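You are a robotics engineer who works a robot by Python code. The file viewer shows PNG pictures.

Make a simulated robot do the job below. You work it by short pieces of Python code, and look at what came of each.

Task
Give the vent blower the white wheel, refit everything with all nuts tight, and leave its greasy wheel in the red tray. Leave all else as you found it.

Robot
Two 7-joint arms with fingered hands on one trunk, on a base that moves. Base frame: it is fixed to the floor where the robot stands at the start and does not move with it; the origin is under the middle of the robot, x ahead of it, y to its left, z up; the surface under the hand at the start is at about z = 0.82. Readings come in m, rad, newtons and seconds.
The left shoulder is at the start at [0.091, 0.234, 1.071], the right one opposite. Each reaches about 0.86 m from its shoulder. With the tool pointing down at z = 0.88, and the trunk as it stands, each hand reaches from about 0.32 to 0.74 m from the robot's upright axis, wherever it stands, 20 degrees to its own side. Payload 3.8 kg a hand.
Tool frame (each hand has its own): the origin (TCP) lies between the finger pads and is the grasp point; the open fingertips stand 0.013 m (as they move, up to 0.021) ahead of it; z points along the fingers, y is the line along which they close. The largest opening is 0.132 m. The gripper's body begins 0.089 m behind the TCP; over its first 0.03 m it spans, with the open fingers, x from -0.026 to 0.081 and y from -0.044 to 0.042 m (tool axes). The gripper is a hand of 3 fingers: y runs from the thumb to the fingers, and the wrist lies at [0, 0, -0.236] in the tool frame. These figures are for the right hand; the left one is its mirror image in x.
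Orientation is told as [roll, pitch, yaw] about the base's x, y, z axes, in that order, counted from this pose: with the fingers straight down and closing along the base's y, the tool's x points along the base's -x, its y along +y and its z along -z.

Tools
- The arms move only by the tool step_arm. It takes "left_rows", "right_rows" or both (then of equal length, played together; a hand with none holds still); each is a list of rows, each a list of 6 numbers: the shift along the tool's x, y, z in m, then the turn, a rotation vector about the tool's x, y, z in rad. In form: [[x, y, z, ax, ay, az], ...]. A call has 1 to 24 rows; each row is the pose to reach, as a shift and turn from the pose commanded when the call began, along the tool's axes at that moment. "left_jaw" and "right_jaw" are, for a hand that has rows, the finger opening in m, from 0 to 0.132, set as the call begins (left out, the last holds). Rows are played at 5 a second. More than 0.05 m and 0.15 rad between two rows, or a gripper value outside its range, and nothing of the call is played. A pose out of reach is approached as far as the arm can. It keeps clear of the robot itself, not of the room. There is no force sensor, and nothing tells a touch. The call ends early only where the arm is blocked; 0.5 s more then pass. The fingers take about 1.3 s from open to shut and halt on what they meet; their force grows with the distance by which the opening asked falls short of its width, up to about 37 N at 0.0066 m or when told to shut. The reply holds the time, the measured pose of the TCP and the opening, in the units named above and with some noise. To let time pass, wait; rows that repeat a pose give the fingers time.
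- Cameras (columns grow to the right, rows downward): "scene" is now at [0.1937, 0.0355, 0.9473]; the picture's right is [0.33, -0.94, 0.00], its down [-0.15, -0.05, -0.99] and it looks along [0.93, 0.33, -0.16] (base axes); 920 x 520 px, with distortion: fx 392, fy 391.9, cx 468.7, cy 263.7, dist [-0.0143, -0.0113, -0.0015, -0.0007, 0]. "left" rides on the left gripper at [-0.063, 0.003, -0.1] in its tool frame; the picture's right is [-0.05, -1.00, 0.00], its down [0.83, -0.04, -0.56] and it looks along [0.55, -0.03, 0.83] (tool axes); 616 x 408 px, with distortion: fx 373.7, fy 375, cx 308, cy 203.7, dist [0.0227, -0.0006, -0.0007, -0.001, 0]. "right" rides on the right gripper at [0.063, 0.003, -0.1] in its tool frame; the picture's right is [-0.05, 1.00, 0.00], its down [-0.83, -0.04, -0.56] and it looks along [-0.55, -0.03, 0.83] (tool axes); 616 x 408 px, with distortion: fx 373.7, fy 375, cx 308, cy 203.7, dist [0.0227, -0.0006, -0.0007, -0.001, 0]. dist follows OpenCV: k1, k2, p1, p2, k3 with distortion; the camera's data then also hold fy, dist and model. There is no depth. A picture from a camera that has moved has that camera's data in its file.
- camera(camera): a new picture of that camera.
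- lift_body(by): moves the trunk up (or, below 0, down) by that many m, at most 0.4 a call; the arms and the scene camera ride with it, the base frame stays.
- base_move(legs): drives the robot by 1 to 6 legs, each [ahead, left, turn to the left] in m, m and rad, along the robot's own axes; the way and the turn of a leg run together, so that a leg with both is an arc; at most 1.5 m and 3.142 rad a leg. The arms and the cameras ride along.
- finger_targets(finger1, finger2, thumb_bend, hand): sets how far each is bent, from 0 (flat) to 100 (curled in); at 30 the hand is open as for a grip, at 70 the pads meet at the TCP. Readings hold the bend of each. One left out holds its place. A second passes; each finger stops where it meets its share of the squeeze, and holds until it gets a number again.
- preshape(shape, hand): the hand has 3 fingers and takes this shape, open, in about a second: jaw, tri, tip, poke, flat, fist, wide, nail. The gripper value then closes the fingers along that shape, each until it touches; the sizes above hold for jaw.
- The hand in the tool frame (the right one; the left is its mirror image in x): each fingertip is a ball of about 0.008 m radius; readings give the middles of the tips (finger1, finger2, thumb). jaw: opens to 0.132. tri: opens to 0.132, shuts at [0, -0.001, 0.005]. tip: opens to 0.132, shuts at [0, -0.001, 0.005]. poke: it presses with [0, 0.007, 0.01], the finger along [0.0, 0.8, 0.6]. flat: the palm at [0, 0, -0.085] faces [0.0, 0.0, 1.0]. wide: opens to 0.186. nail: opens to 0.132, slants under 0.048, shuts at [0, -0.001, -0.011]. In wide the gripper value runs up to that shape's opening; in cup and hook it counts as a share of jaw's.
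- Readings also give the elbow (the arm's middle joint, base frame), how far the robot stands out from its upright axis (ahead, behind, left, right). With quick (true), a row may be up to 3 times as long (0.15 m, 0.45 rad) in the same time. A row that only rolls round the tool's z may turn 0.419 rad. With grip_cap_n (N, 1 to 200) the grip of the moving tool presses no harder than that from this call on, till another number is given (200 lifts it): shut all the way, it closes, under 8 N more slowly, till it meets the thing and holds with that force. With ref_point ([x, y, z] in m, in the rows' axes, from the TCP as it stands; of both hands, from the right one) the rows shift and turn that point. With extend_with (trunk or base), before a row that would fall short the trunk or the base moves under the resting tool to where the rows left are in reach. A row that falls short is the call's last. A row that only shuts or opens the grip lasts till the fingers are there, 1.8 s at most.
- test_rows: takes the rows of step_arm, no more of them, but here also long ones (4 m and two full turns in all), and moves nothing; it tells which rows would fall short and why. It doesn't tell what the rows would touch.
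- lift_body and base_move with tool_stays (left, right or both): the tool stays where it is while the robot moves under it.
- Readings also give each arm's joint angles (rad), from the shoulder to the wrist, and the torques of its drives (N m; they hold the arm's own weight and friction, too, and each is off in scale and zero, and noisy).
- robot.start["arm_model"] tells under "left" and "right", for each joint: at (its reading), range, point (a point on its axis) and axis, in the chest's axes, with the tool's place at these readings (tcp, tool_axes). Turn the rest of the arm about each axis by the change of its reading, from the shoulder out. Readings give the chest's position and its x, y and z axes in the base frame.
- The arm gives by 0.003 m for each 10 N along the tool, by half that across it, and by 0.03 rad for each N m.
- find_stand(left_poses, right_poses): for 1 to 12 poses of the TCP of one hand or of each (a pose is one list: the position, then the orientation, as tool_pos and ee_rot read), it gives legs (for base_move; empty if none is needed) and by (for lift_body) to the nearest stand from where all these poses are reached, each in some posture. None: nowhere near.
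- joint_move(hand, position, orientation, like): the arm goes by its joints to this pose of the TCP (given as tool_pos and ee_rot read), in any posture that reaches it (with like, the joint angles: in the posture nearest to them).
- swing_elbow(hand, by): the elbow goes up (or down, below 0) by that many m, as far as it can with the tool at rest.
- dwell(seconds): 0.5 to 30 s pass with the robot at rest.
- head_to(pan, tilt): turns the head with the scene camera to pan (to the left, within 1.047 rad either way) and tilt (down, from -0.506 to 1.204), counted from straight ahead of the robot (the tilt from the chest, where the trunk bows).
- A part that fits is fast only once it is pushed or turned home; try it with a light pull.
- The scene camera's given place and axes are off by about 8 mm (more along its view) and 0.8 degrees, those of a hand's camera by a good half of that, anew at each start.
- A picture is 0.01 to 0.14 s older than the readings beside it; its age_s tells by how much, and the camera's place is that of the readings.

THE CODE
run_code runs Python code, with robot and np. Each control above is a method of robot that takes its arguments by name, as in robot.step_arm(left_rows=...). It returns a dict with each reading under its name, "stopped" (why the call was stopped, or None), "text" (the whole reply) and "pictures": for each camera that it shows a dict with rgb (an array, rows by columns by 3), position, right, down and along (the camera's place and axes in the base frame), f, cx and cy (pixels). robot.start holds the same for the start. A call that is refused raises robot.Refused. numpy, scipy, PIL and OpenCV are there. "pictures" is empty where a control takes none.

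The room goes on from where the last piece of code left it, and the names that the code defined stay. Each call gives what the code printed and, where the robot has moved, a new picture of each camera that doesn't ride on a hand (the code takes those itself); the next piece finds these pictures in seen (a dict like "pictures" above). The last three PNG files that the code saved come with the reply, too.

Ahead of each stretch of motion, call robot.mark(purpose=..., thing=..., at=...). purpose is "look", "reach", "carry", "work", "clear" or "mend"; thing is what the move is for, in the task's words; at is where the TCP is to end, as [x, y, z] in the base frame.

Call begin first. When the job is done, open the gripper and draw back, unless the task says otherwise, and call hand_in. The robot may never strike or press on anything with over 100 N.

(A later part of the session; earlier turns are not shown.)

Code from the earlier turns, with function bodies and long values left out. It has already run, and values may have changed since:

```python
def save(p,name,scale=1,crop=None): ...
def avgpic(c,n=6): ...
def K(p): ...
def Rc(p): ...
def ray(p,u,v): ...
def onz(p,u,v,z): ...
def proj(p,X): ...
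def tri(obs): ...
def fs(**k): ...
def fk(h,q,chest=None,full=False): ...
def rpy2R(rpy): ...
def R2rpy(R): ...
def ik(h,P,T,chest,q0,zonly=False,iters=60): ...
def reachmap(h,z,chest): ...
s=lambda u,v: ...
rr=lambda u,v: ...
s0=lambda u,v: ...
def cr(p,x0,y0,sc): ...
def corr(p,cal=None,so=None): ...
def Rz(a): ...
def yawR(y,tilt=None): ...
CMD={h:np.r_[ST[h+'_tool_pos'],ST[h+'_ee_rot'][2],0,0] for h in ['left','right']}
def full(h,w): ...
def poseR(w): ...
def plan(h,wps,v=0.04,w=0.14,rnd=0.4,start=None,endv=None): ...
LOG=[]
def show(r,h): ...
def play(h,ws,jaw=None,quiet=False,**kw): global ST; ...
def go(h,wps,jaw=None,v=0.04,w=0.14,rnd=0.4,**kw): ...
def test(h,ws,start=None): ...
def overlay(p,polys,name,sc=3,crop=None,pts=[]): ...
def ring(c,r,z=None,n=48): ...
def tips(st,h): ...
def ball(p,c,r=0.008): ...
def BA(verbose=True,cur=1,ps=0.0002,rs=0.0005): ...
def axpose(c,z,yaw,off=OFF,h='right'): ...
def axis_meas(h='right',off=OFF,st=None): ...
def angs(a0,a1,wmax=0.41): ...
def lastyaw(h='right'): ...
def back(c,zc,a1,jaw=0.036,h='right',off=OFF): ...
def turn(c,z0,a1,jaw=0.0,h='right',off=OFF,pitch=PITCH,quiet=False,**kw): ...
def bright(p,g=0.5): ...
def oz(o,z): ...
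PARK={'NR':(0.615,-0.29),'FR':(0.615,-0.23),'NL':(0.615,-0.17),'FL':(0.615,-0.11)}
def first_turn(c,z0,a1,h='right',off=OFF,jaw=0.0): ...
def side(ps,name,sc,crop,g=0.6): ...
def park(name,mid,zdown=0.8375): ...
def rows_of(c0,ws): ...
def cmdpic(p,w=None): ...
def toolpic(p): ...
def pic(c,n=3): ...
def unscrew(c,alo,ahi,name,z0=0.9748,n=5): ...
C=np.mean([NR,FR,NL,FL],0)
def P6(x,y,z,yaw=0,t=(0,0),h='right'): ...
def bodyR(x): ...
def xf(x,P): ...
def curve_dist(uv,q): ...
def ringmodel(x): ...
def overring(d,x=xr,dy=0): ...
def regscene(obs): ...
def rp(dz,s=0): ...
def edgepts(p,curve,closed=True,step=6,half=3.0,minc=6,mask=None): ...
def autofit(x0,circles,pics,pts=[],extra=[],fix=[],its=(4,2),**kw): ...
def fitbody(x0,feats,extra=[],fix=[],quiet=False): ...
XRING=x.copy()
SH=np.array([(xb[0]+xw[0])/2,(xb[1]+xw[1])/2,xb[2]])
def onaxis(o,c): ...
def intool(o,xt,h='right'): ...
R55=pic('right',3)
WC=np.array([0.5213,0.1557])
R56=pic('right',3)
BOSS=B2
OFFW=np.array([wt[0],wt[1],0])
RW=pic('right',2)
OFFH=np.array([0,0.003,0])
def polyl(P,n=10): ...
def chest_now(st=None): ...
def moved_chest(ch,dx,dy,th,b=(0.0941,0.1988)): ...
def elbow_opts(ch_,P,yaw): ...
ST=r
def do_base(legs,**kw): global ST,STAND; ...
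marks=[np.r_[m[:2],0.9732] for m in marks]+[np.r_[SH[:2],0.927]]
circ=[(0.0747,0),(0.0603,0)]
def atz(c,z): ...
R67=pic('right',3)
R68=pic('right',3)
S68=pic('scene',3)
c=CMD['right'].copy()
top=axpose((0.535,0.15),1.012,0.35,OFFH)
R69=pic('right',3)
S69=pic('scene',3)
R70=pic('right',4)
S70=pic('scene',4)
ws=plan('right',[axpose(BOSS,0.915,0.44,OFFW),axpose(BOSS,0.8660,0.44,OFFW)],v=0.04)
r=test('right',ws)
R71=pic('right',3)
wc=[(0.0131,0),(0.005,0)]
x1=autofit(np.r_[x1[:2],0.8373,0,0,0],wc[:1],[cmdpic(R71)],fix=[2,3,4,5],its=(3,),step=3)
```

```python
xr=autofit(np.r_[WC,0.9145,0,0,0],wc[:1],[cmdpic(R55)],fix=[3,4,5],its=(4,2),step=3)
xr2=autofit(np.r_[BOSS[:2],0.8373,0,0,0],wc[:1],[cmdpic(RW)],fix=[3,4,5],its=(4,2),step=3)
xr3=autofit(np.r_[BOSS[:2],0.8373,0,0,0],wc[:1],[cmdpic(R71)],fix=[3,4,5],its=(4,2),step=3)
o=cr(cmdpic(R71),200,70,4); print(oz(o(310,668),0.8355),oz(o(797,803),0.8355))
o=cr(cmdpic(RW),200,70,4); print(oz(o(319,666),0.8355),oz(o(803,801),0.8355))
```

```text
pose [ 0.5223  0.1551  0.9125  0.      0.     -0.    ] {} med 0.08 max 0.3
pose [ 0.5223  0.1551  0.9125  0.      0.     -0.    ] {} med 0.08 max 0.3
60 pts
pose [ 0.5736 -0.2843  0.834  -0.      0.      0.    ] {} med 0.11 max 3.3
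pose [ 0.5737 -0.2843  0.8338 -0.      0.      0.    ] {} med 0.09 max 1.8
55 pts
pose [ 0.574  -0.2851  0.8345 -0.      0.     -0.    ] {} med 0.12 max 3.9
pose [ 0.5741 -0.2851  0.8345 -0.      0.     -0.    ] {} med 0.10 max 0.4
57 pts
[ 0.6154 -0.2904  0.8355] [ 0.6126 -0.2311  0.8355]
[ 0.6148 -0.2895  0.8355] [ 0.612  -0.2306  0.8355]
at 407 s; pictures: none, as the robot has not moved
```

```python
B3=np.array([0.5733,-0.2855])
go('right',[axpose(B3,0.8400,0.44,OFFW)],v=0.012)
c=CMD['right'].copy()
play('right',[c],jaw=0.0,grip_cap_n=8); print(ST['right_fingertips'])
robot.mark(purpose='carry',thing='washer',at=[SH[0],SH[1],0.918])
play('right',[c+[0,0,d,0,0,0] for d in (0.002,0.009,0.018)]); print(ST['right_fingertips'])
a=pic('right',2); side([R56,a],'r.png',3,(200,70,450,290),0.7)
```

```text
t 408.4 right [ 0.5745 -0.2887  0.8394] [-0.003, -0.009, 0.44] err mm [-0.1 -0.4 -1. ] rot [ 0.001 -0.009 -0.   ] gap 0.0343 q [0.925, 1.281, -0.927, 1.299, 1.487, -1.361, -1.812] tq [12.97, 10.3, 7.16, 0.17, 0.02, 0.2, -0.08]  
t 409.8 right [ 0.5745 -0.2888  0.8397] [-0.003, -0.009, 0.44] err mm [-0.1 -0.5 -0.7] rot [ 0.001 -0.009 -0.   ] gap 0.0191 q [0.925, 1.281, -0.927, 1.3, 1.487, -1.361, -1.81] tq [12.75, 9.46, 7.26, -0.13, 0.09, 0.16, -0.04]  
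[[0.0122, 0.0178, 0.0034], [-0.0118, 0.0158, 0.0052], [0.0003, -0.0168, 0.0044]]
t 410.8 right [ 0.5752 -0.2873  0.8589] [-0.005, -0.009, 0.44] err mm [0.6 1.  0.5] rot [-0.001 -0.01  -0.   ] gap 0.0188 q [0.942, 1.304, -0.915, 1.319, 1.497, -1.395, -1.805] tq [13.17, 9.94, 6.78, 0.15, 0.15, 0.15, -0.07]  
[[0.0122, 0.0178, 0.0034], [-0.0118, 0.0158, 0.0052], [0.0003, -0.0168, 0.0044]]
at 411 s; pictures: scene, r.png
```

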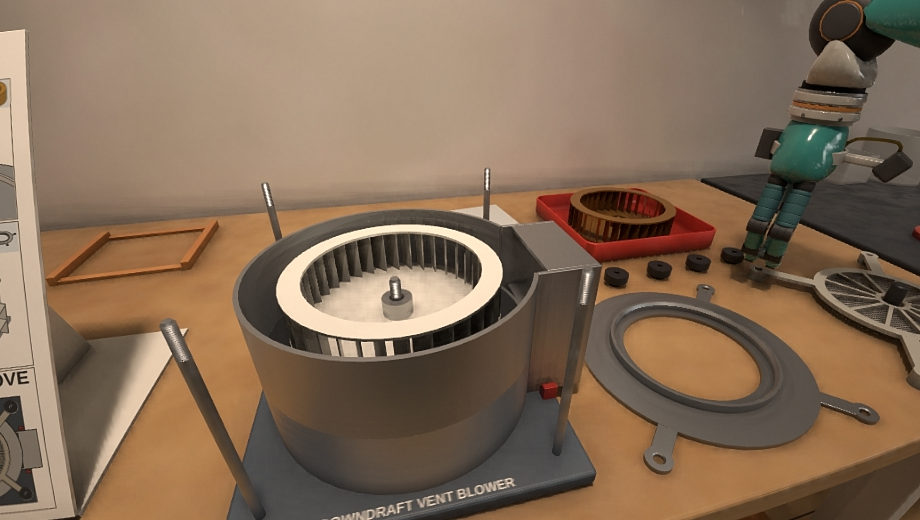

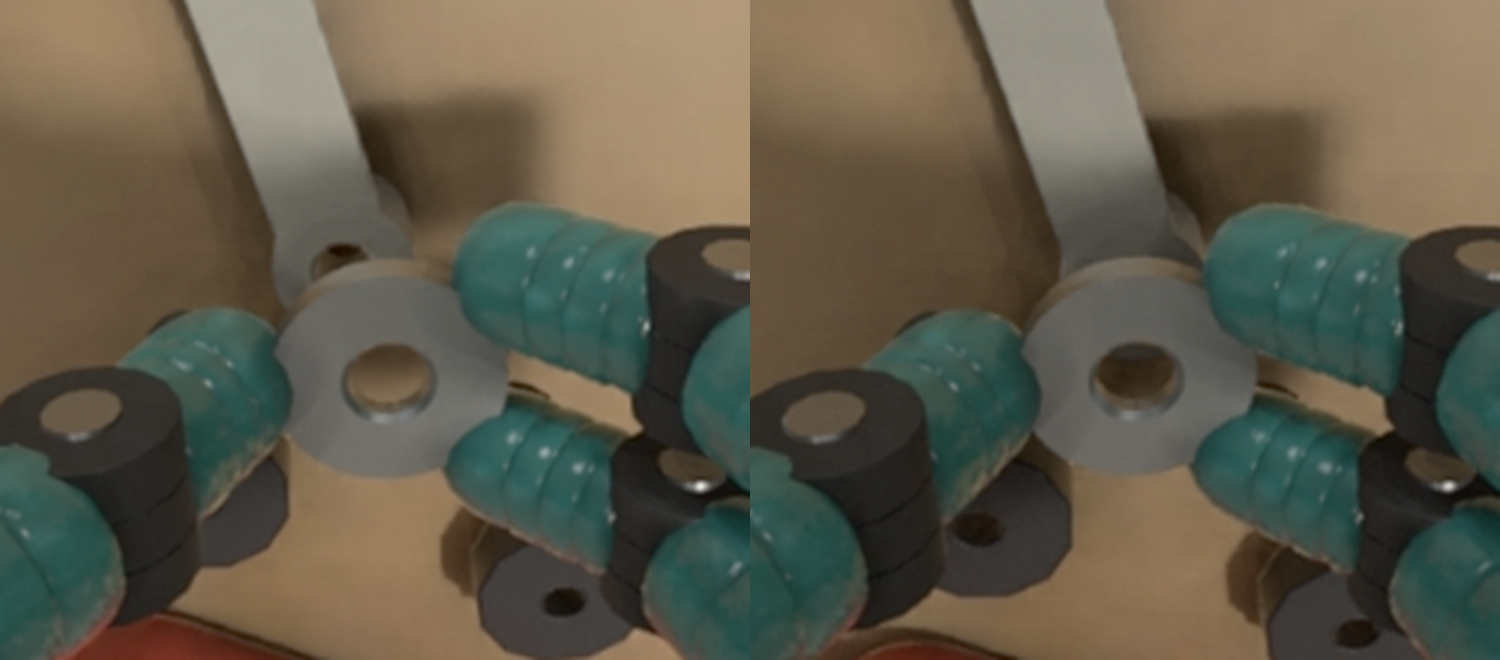

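```python
ws=plan('right',[axpose(B3,0.91,0.4,OFFW),axpose((0.535,-0.06),0.99,0.1,OFFW),axpose(SH,0.995,-0.2,OFFW),axpose(SH,0.972,-0.2,OFFW)],v=0.032)
r=test('right',ws); assert 'every row' in r['text']
play('right',ws); print(ST["right joints allow a turn about the tool's z of"])
R72=pic('right',3)
xw2=autofit(np.r_[SH[:2],0.9347,0,0,0],circ,[cmdpic(R72)],fix=[3,4,5],its=(4,2))
xt=autofit(np.r_[0,0.003,0.0033,0,0,0],[(0.0128,0),(0.005,0)],[toolpic(R72)],its=(3,2),step=3)
overlay(cmdpic(bright(R72,0.8)),[ring(SH,0.003,0.927),ring(SH,0.0107,0.9107)],'r.png',6,(250,90,410,250))
```

```text
every row is in reach
right fingertips at the last pose, as now bent (base frame): [[0.512, 0.174, 0.968], [0.535, 0.167, 0.967], [0.516, 0.137, 0.968]]
t 414.9 right [0.5207 0.1547 0.9721] [0.007, -0.003, -0.198] err mm [ 0.4  1.5 -0.3] rot [ 0.006 -0.004  0.002] gap 0.0187 q [1.489, 0.674, -1.086, 1.765, 1.501, -1.705, 0.0] tq [15.39, 2.74, 7.45, 0.09, 0.09, 0.26, -0.13]  
[2.967, -2.967]
pose [ 0.5223  0.1546  0.9345 -0.      0.     -0.    ] {} med 0.62 max 11.4
pose [ 0.5223  0.1545  0.9346 -0.      0.     -0.    ] {} med 0.51 max 2.5
152 pts
pose [ 0.0006  0.0028  0.0026  0.0219  0.0294 -0.046 ] {} med 0.19 max 4.3
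pose [ 0.0008  0.0028  0.0021  0.0206  0.036  -0.1197] {} med 0.19 max 2.0
75 pts
at 415 s; pictures: scene, r.png
```

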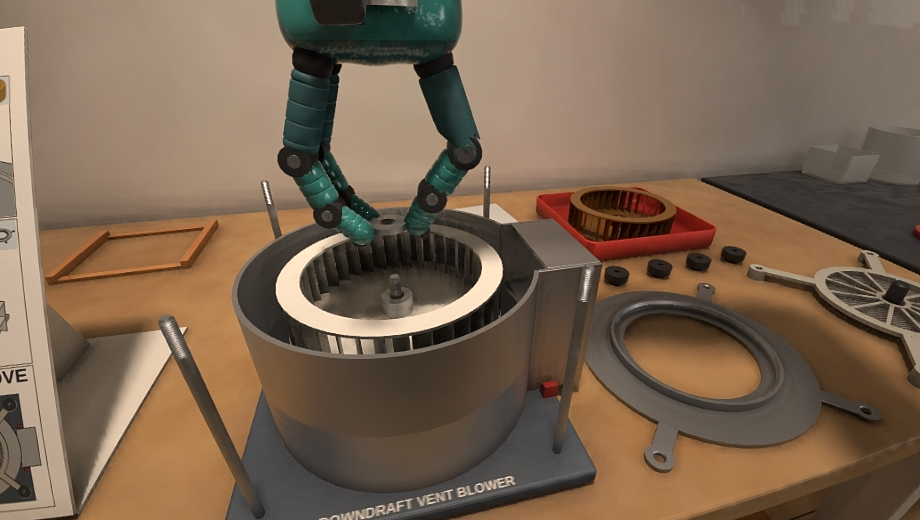

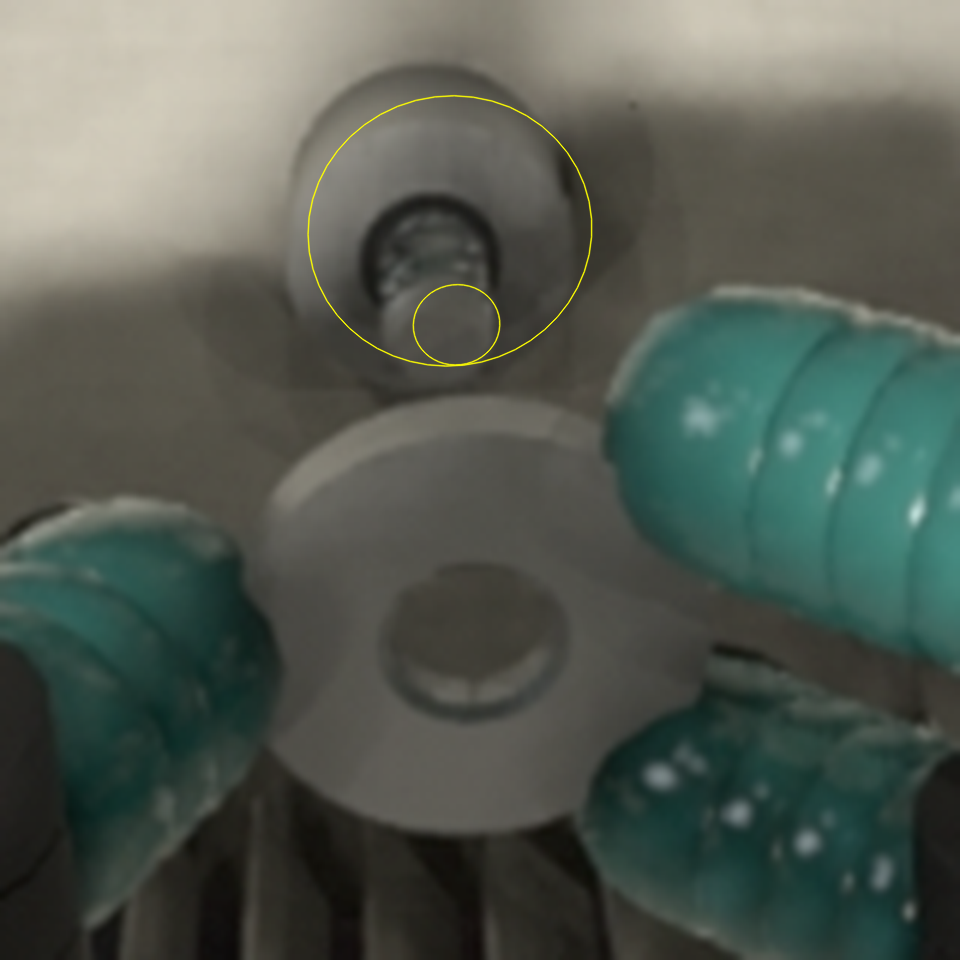

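```python
SHC=np.array([0.5216,0.1551]); OFFW2=np.array([0.0005,0.0029,0])
robot.mark(purpose='work',thing='washer',at=[SH[0],SH[1],0.918])
go('right',[axpose(SHC,0.9355,-0.2,OFFW2)],v=0.012)
R73=pic('right',3)
overlay(cmdpic(bright(R73,0.6)),[ring(SHC,0.003,0.927)],'r.png',8,(270,140,390,250))
save(bright(pic('scene',3),0.7),'s.png',10,(350,240,440,330))
```

```text
t 416.2 right [0.5204 0.1518 0.9352] [0.007, -0.002, -0.198] err mm [-1.  -0.4 -0.7] rot [ 0.006 -0.003  0.002] gap 0.0187 q [1.431, 0.661, -1.122, 1.761, 1.436, -1.656, -0.012] tq [16.21, 2.68, 7.57, 0.17, 0.04, 0.23, -0.08]
at 416 s; pictures: scene, r.png, s.png
```

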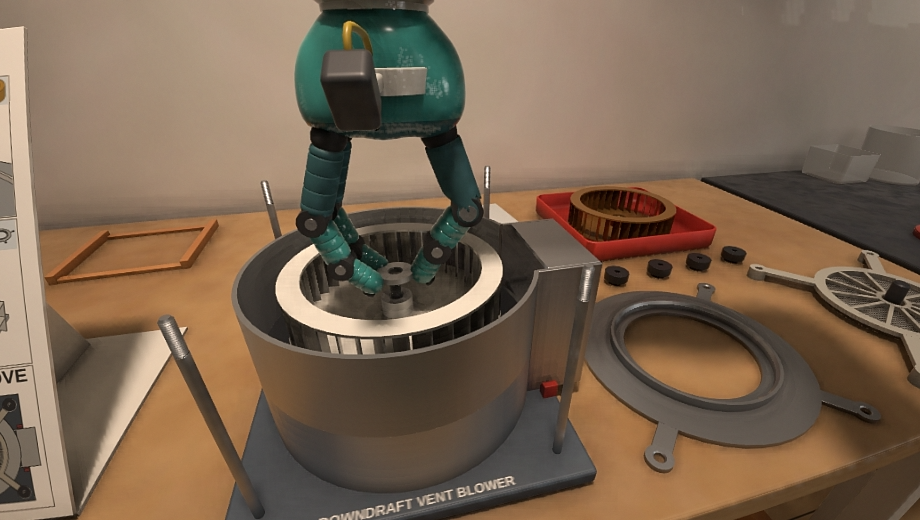

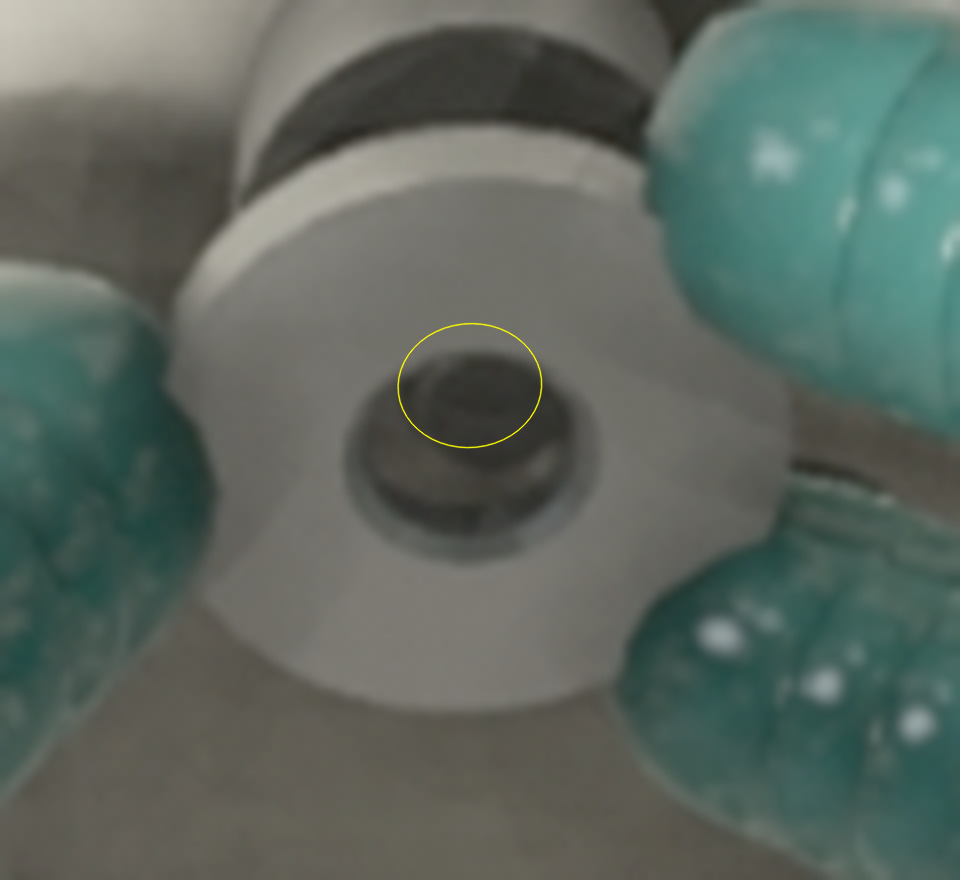

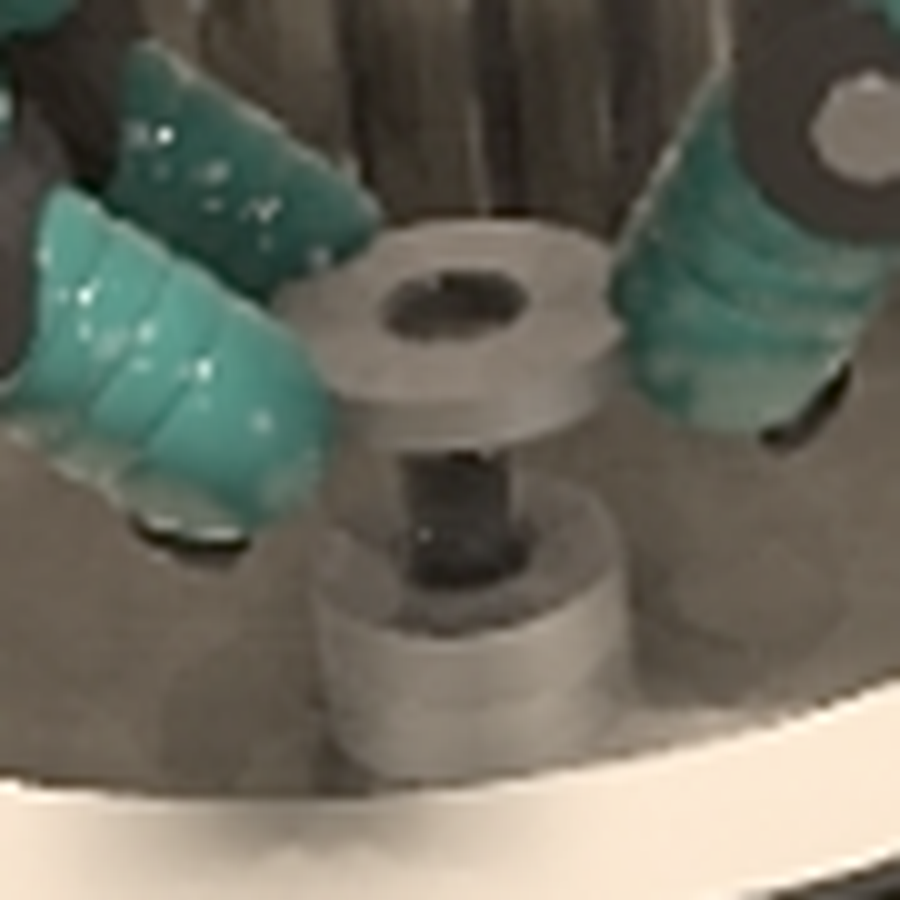

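```python
SHC=np.array([0.5219,0.1557])
play('right',[axpose(SHC,z,-0.2,OFFW2) for z in (0.933,0.929,0.924,0.920,0.9177)])
R74=pic('right',3)
overlay(cmdpic(bright(R74,0.6)),[ring(SHC,0.003,0.927)],'r.png',8,(270,140,390,250))
save(bright(pic('scene',3),0.7),'s.png',10,(350,240,440,330))
```

```text
t 417.5 right [0.5226 0.1527 0.918 ] [-0.002, -0.001, -0.197] err mm [ 0.9 -0.1 -0.1] rot [-0.002 -0.001  0.003] gap 0.0181 q [1.41, 0.646, -1.145, 1.744, 1.408, -1.639, -0.021] tq [15.74, 2.75, 7.33, 0.16, -0.06, 0.1, -0.14]
at 418 s; pictures: scene, r.png, s.png
```

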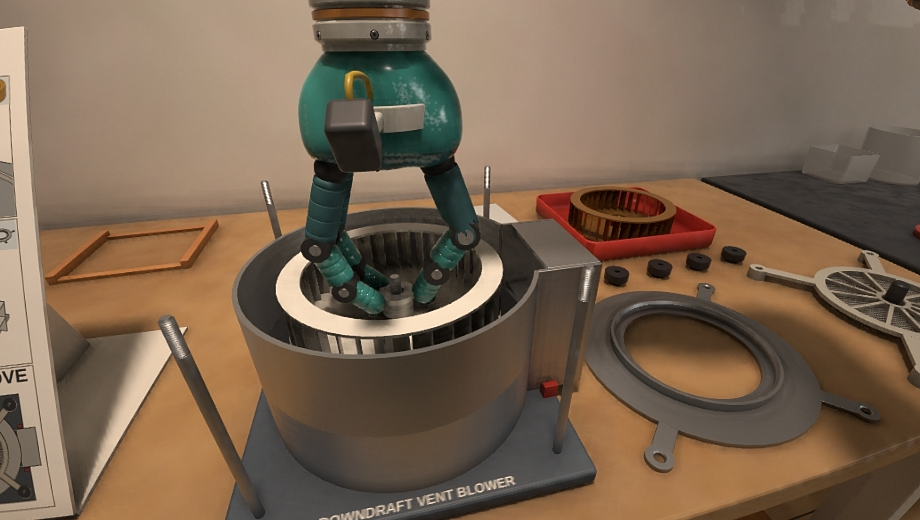

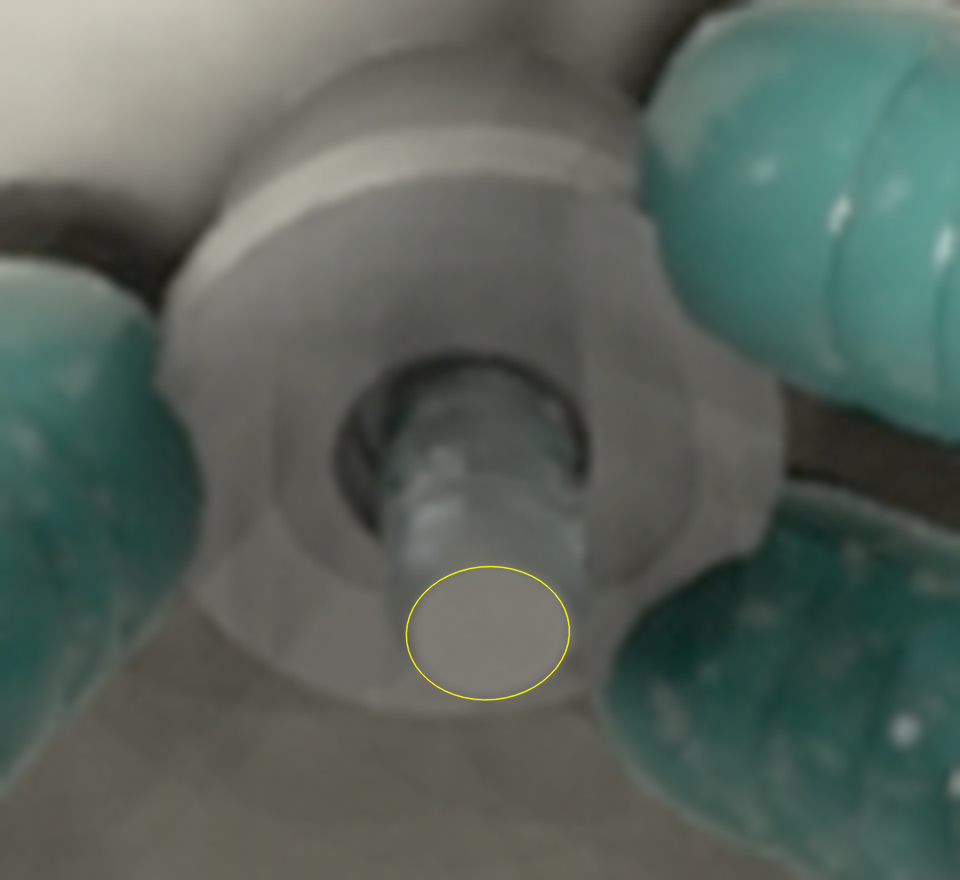

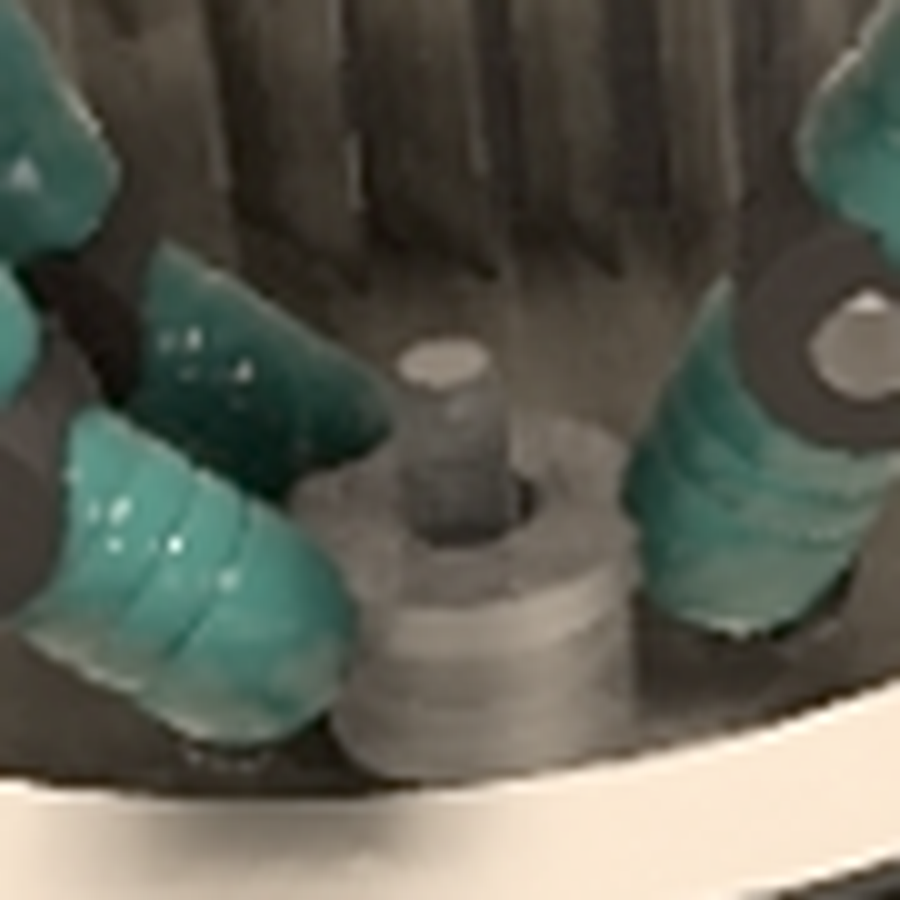

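```python
for h in CMD: CMD[h][:2]+=[-0.0006,0.0002]
SHC=np.array([0.5213,0.1559])
for r_ in LOG:
    if abs(r_['right_joint torques'][6])>0.22: print(r_['clock'],r_['right_tool_pos'],r_['right_ee_rot'],r_['right_finger_gap'],r_['right_joint torques'][6])
robot.mark(purpose='clear',thing='washer',at=[SH[0],SH[1],0.945])
c=CMD['right'].copy()
play('right',[c,c+[0,0,0.008,0,0,0],c+[0,0,0.028,0,0,0]],jaw=0.036,grip_cap_n=200)
R75=pic('right',2)
PB_=np.array(PARK['B'][:2])
robot.mark(purpose='reach',thing='blue nut',at=[PB_[0],PB_[1],0.838])
ws=plan('right',[axpose(SHC,1.0,0.05),axpose((0.56,0.0),1.0,0.55),axpose(PB_,0.96,0.9),axpose(PB_,0.872,1.2)],v=0.04)
r=test('right',ws); assert 'every row' in r['text']
play('right',ws,jaw=0.04)
R76=pic('right',3)
side([R75],'w.png',5,(240,90,410,250))
overlay(cmdpic(bright(R76,0.8)),[ring(PB_,0.0147,0.8365)],'r.png',4,(200,60,450,280),[np.r_[PB_,0.8365]])
```

```text
302.4 [0.5193, 0.1582, 0.9309] [0.005, 0.003, -2.666] 0.0221 -0.31
t 419.4 right [0.5216 0.152  0.945 ] [-0.001, -0.003, -0.197] err mm [ 0.5 -1.  -1.1] rot [-0.002 -0.003  0.003] gap 0.0354 q [1.449, 0.66, -1.11, 1.756, 1.454, -1.681, -0.01] tq [16.4, 3.21, 7.51, 0.38, 0.15, 0.12, -0.15]  
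every row is in reach
right fingertips at the last pose, as now bent (base frame): [[0.601, -0.05, 0.866], [0.61, -0.027, 0.867], [0.655, -0.058, 0.869]]
t 422.3 right [ 0.6303 -0.0485  0.8719] [-0.006, -0.002, 1.2] err mm [ 1.7  0.2 -0.5] rot [-0.    -0.006 -0.   ] gap 0.0385 q [1.264, 0.922, -1.114, 1.391, 1.412, -1.491, -2.059] tq [16.53, 5.5, 7.29, 0.54, 0.05, 0.16, -0.03]
at 422 s; pictures: scene, w.png, r.png
```

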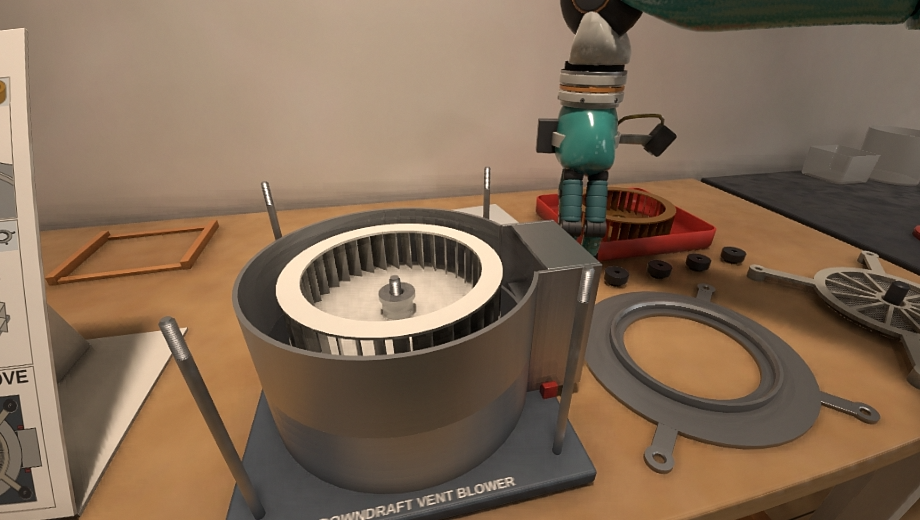

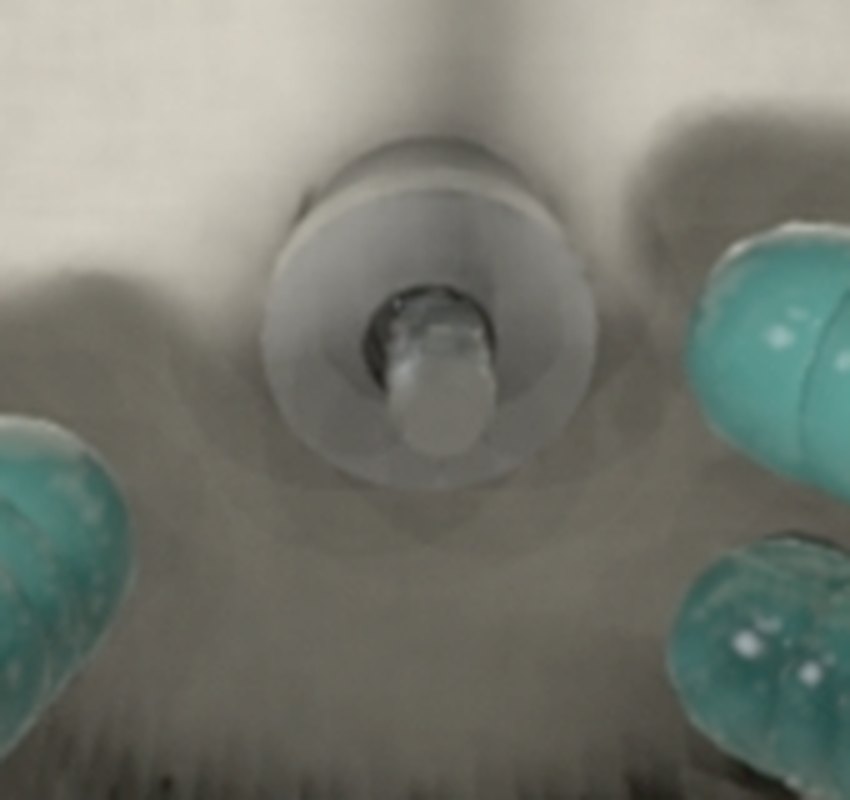

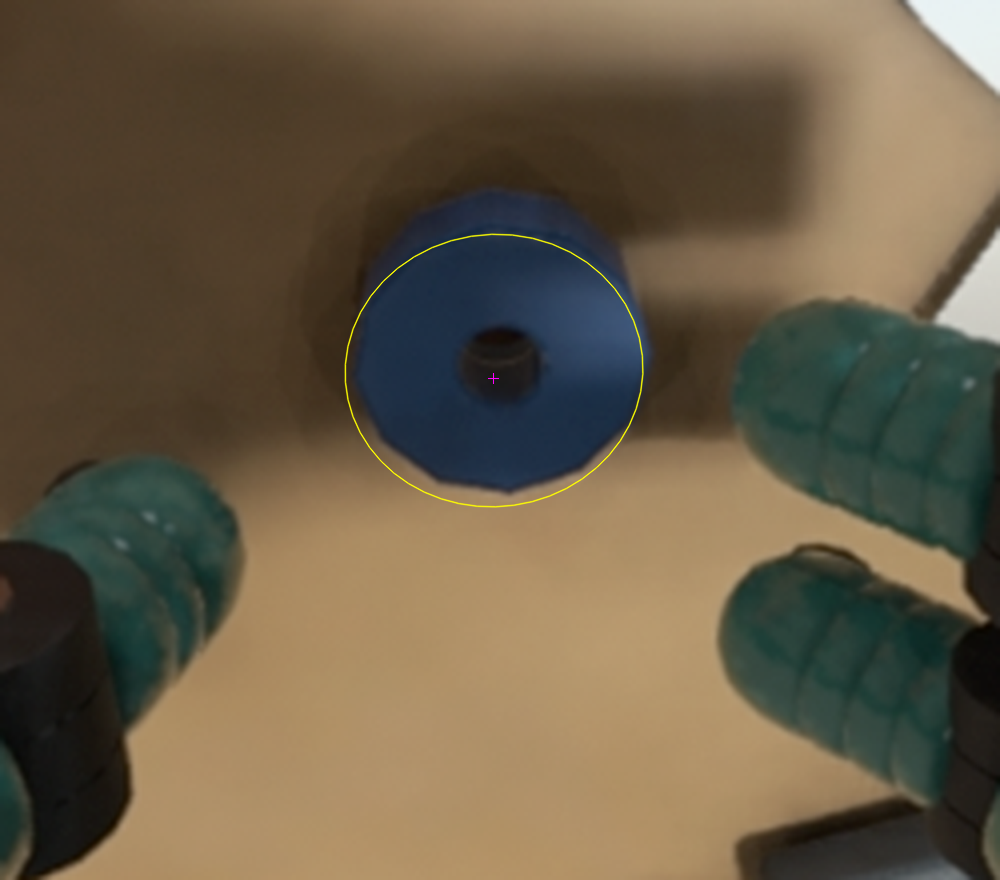

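```python
o=cr(cmdpic(R76),200,60,4); NB=oz(o(502,366),0.836); print(NB)
OFFB=np.array([0,0.002,0])
go('right',[axpose(NB,0.8368,1.2,OFFB)],v=0.014)
c=CMD['right'].copy()
play('right',[c],jaw=0.0,grip_cap_n=20); print(ST['right_fingertips'])
robot.mark(purpose='carry',thing='blue nut',at=[SH[0],SH[1],0.937])
play('right',[c+[0,0,d,0,0,0] for d in (0.001,0.008,0.02)]); print(ST['right_fingertips'])
R77=pic('right',3)
save(bright(R77,0.55),'r.png',8,(260,130,400,260))
```

```text
[ 0.6258 -0.0486  0.836 ]
t 423.5 right [ 0.6283 -0.0486  0.835 ] [-0.006, -0.002, 1.2] err mm [ 0.7  0.7 -2.2] rot [-0.    -0.006 -0.   ] gap 0.0385 q [1.215, 0.89, -1.129, 1.358, 1.374, -1.433, -2.073] tq [16.12, 5.31, 6.94, 0.45, 0.01, 0.23, -0.12]  
t 425.0 right [ 0.6284 -0.0486  0.8353] [-0.006, -0.002, 1.2] err mm [ 0.8  0.7 -1.9] rot [-0.    -0.006 -0.   ] gap 0.0224 q [1.215, 0.89, -1.129, 1.358, 1.374, -1.433, -2.072] tq [16.38, 5.03, 7.79, 0.44, 0.09, 0.26, -0.09]  
[[0.0116, 0.0182, 0.0045], [-0.0124, 0.0197, 0.0052], [0.0001, -0.0178, 0.0028]]
t 426.7 right [ 0.6294 -0.0479  0.856 ] [-0.006, -0.002, 1.2] err mm [ 1.8  1.4 -1.2] rot [-0.    -0.006 -0.   ] gap 0.0214 q [1.239, 0.909, -1.114, 1.382, 1.393, -1.47, -2.063] tq [17.13, 5.0, 7.13, 0.41, 0.01, 0.1, -0.07]  
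[[0.0116, 0.0182, 0.0045], [-0.0124, 0.0197, 0.0052], [0.0005, -0.0184, 0.0037]]
at 427 s; pictures: scene, r.png
```

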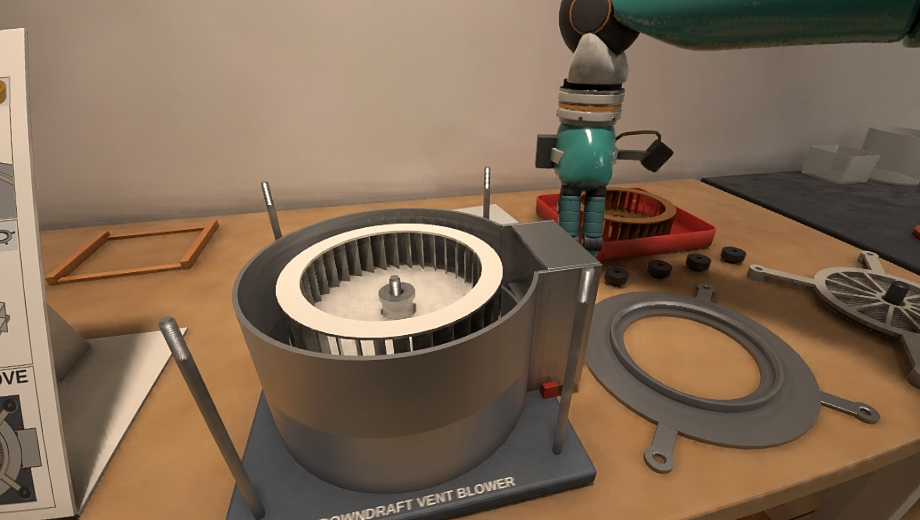

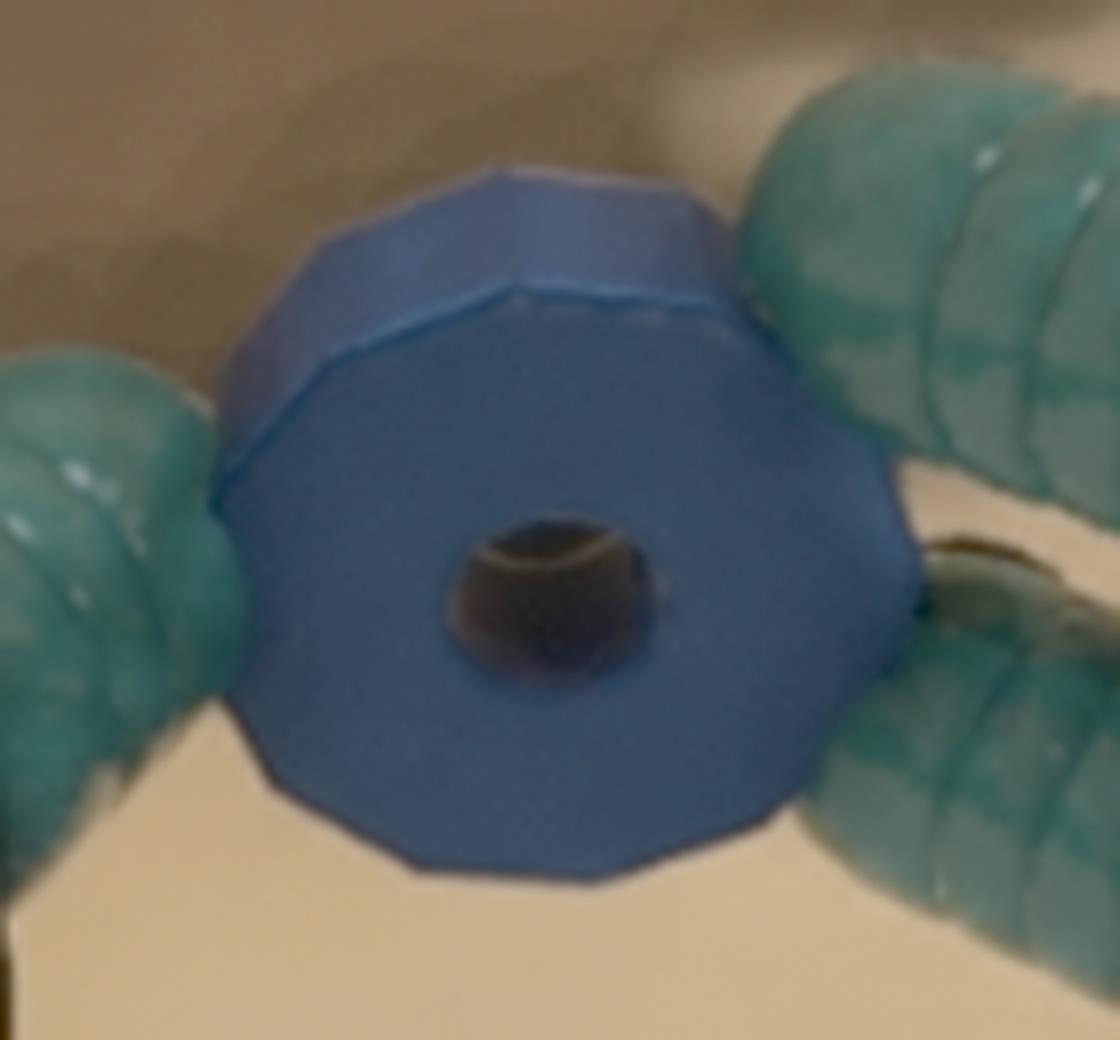

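```python
def vtx(k,r,z): a=k*np.pi/6; return ('p',r*np.cos(a),r*np.sin(a),z)
o=cr(toolpic(R77),260,130,8); rb=0.0148
F=[(o(*uv),vtx(k,rb,0)) for k,uv in [(0,(512,295)),(1,(715,303)),(3,(922,575)),(5,(765,825)),(6,(595,882)),(7,(420,872)),(8,(272,787)),(11,(330,365))]]
F+=[(o(*uv),vtx(k,rb,'h')) for k,uv in [(0,(502,170)),(1,(690,188)),(11,(320,243))]]+[(o(553,605),('p',0,0,0))]
xn=fitbody([0,0.002,0.001,0,0,-0.1],F,extra=[('h',0.01)])
print('bottom centre in tool',xf(xn[:6],[0,0,0.016]))
def nutpoly(x,r,h): 
    a=np.arange(12)*np.pi/6; return [xf(x,np.c_[r*np.cos(a),r*np.sin(a),np.full(12,z)]) for z in (0,h)]
overlay(toolpic(bright(R77,0.55)),nutpoly(xn[:6],rb,xn[6])+[xf(xn[:6],ring([0,0,z],0.0042)) for z in (0,0.016)],'r.png',8,(260,130,400,260))
```

```text
pose [-0.0019  0.0029  0.0014  0.0296  0.0518 -0.0884] {'h': 0.0094} med 0.18 max 1.9
bottom centre in tool [[-0.0011  0.0024  0.0173]]
at 427 s; pictures: r.png
```

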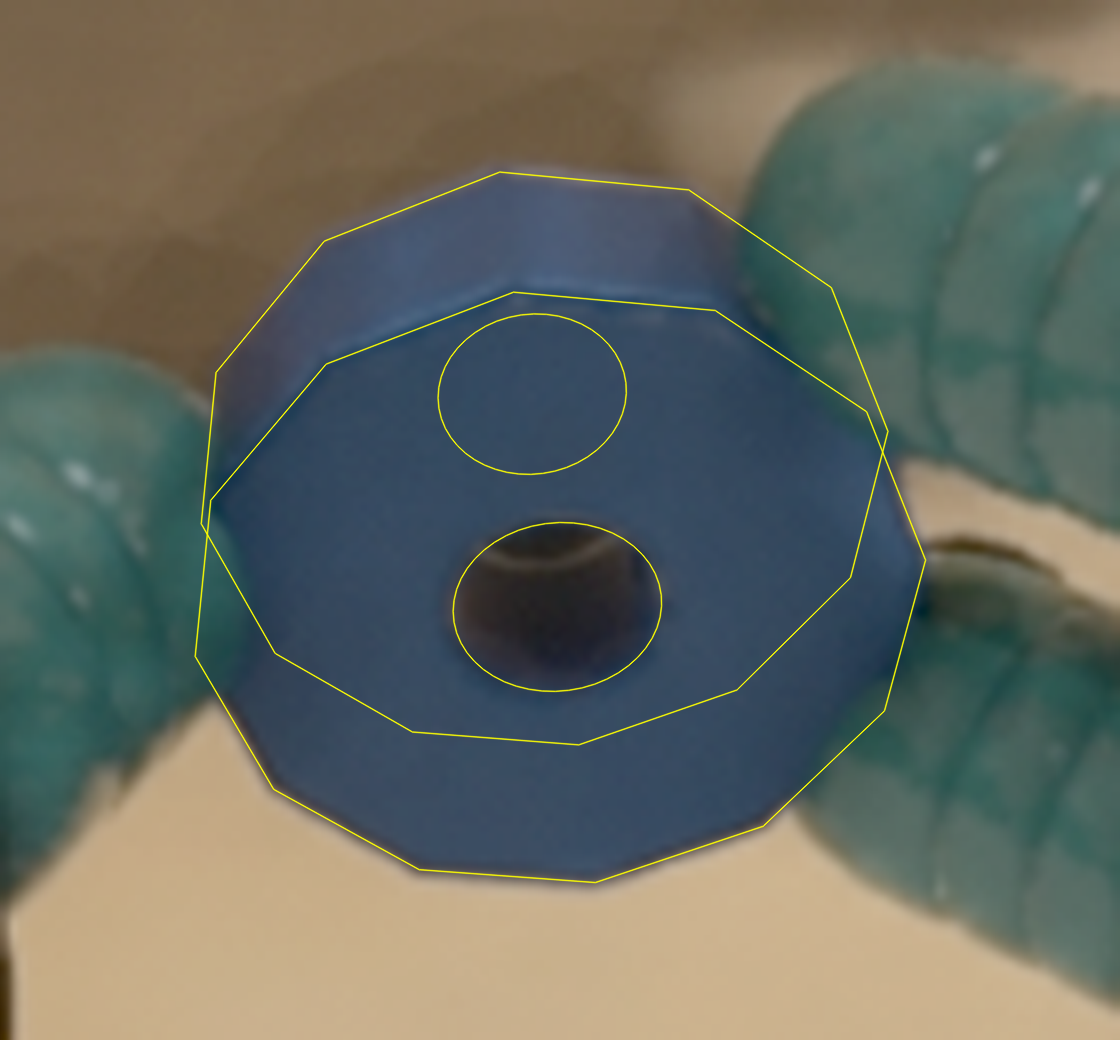

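```python
OFFN=np.array([-0.0012,0.0025,0])
ws=plan('right',[axpose(NB,0.96,1.5,OFFN),axpose((0.565,-0.01),1.01,1.85,OFFN),axpose(SHC,1.01,2.45,OFFN),axpose(SHC,0.982,2.62,OFFN)],v=0.036)
r=test('right',ws+[axpose(SHC,0.932,2.62,OFFN)]); assert 'every row' in r['text']
play('right',ws); print(ST["right joints allow a turn about the tool's z of"])
R78=pic('right',3); S78=pic('scene',3)
overlay(cmdpic(bright(R78,0.7)),[ring(SHC,0.003,0.927),ring(SHC,0.0128,0.9138)],'r.png',6,(250,80,410,250))
save(bright(S78,0.7),'s.png',6,(330,170,460,330))
```

```text
every row is in reach
right fingertips at the last pose, as now bent (base frame): [[0.525, 0.137, 0.927], [0.504, 0.147, 0.927], [0.533, 0.174, 0.928]]
t 429.7 right [0.524  0.1573 0.9821] [-0.001, 0.002, 2.617] err mm [ 0.5 -0.2 -0.3] rot [-0.    -0.002 -0.003] gap 0.0214 q [1.532, 0.665, -1.108, 1.731, 1.534, -1.7, -2.82] tq [16.03, 3.53, 7.78, -0.12, 0.02, 0.26, -0.06]  
[5.76, -0.175]
at 430 s; pictures: scene, r.png, s.png
```

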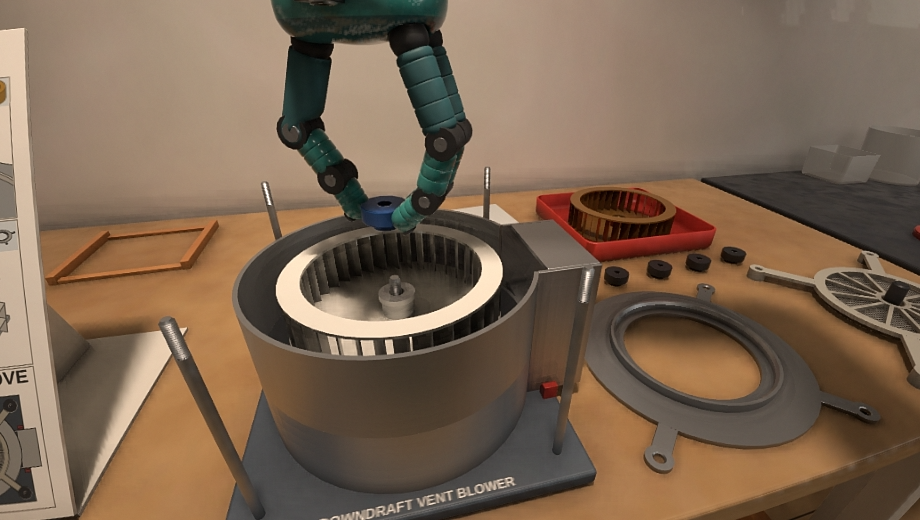

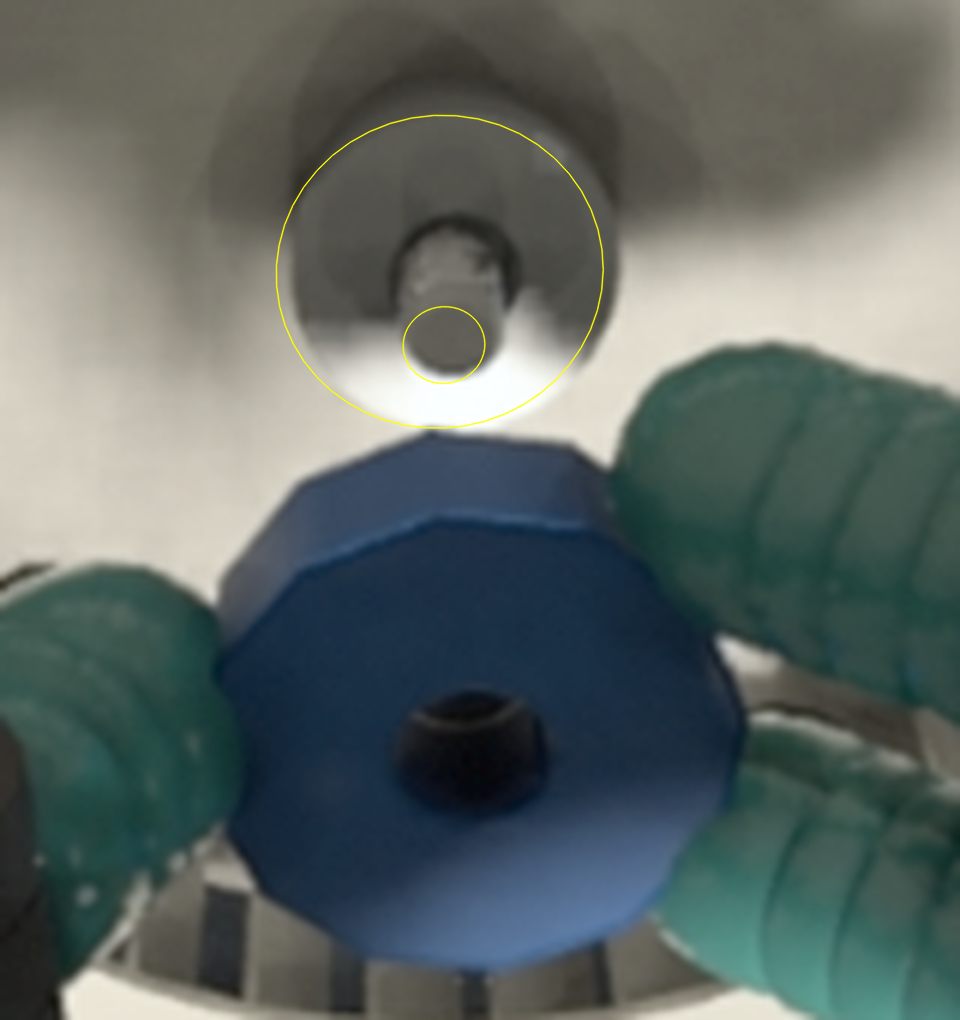

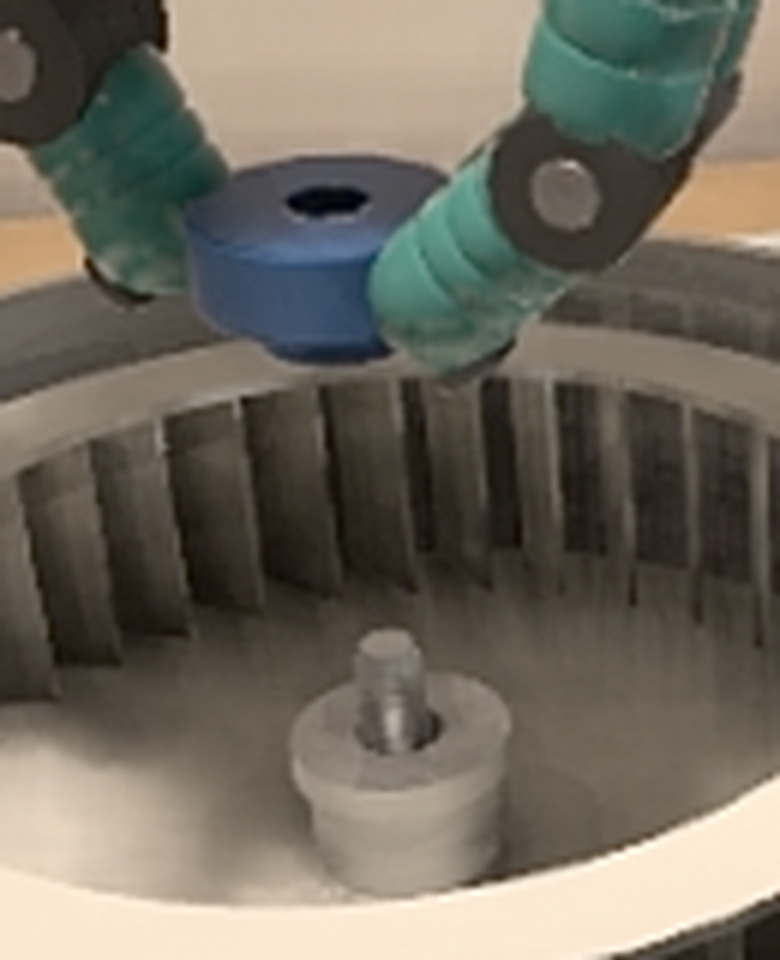

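```python
o=cr(cmdpic(R78),250,80,6); T1=oz(o(453,338),0.927); print(T1)
SHN=T1[:2].copy()
robot.mark(purpose='work',thing='blue nut',at=[SH[0],SH[1],0.932])
ws=plan('right',[axpose(SHN,0.948,2.62,OFFN)],v=0.014)+[axpose(SHN,z,2.62,OFFN) for z in (0.9445,0.9415,0.939,0.9368)]
play('right',ws)
R79=pic('right',3); S79=pic('scene',3)
side([R78,R79],'r.png',5,(260,130,400,260),0.6)
overlay(bright(S79,0.7),[ring(SH,0.0147,0.9304),ring(SH,0.0147,0.9354)],'s.png',10,(350,230,440,330))
```

```text
[0.5214 0.155  0.927 ]
t 431.6 right [0.5231 0.1572 0.9372] [-0.001, 0.002, 2.616] err mm [-0.5  0.6  0. ] rot [-0.    -0.002 -0.004] gap 0.0209 q [1.461, 0.649, -1.155, 1.731, 1.456, -1.639, -2.829] tq [15.98, 3.07, 7.55, 0.39, -0.24, 0.37, -0.09]
at 432 s; pictures: scene, r.png, s.png
```

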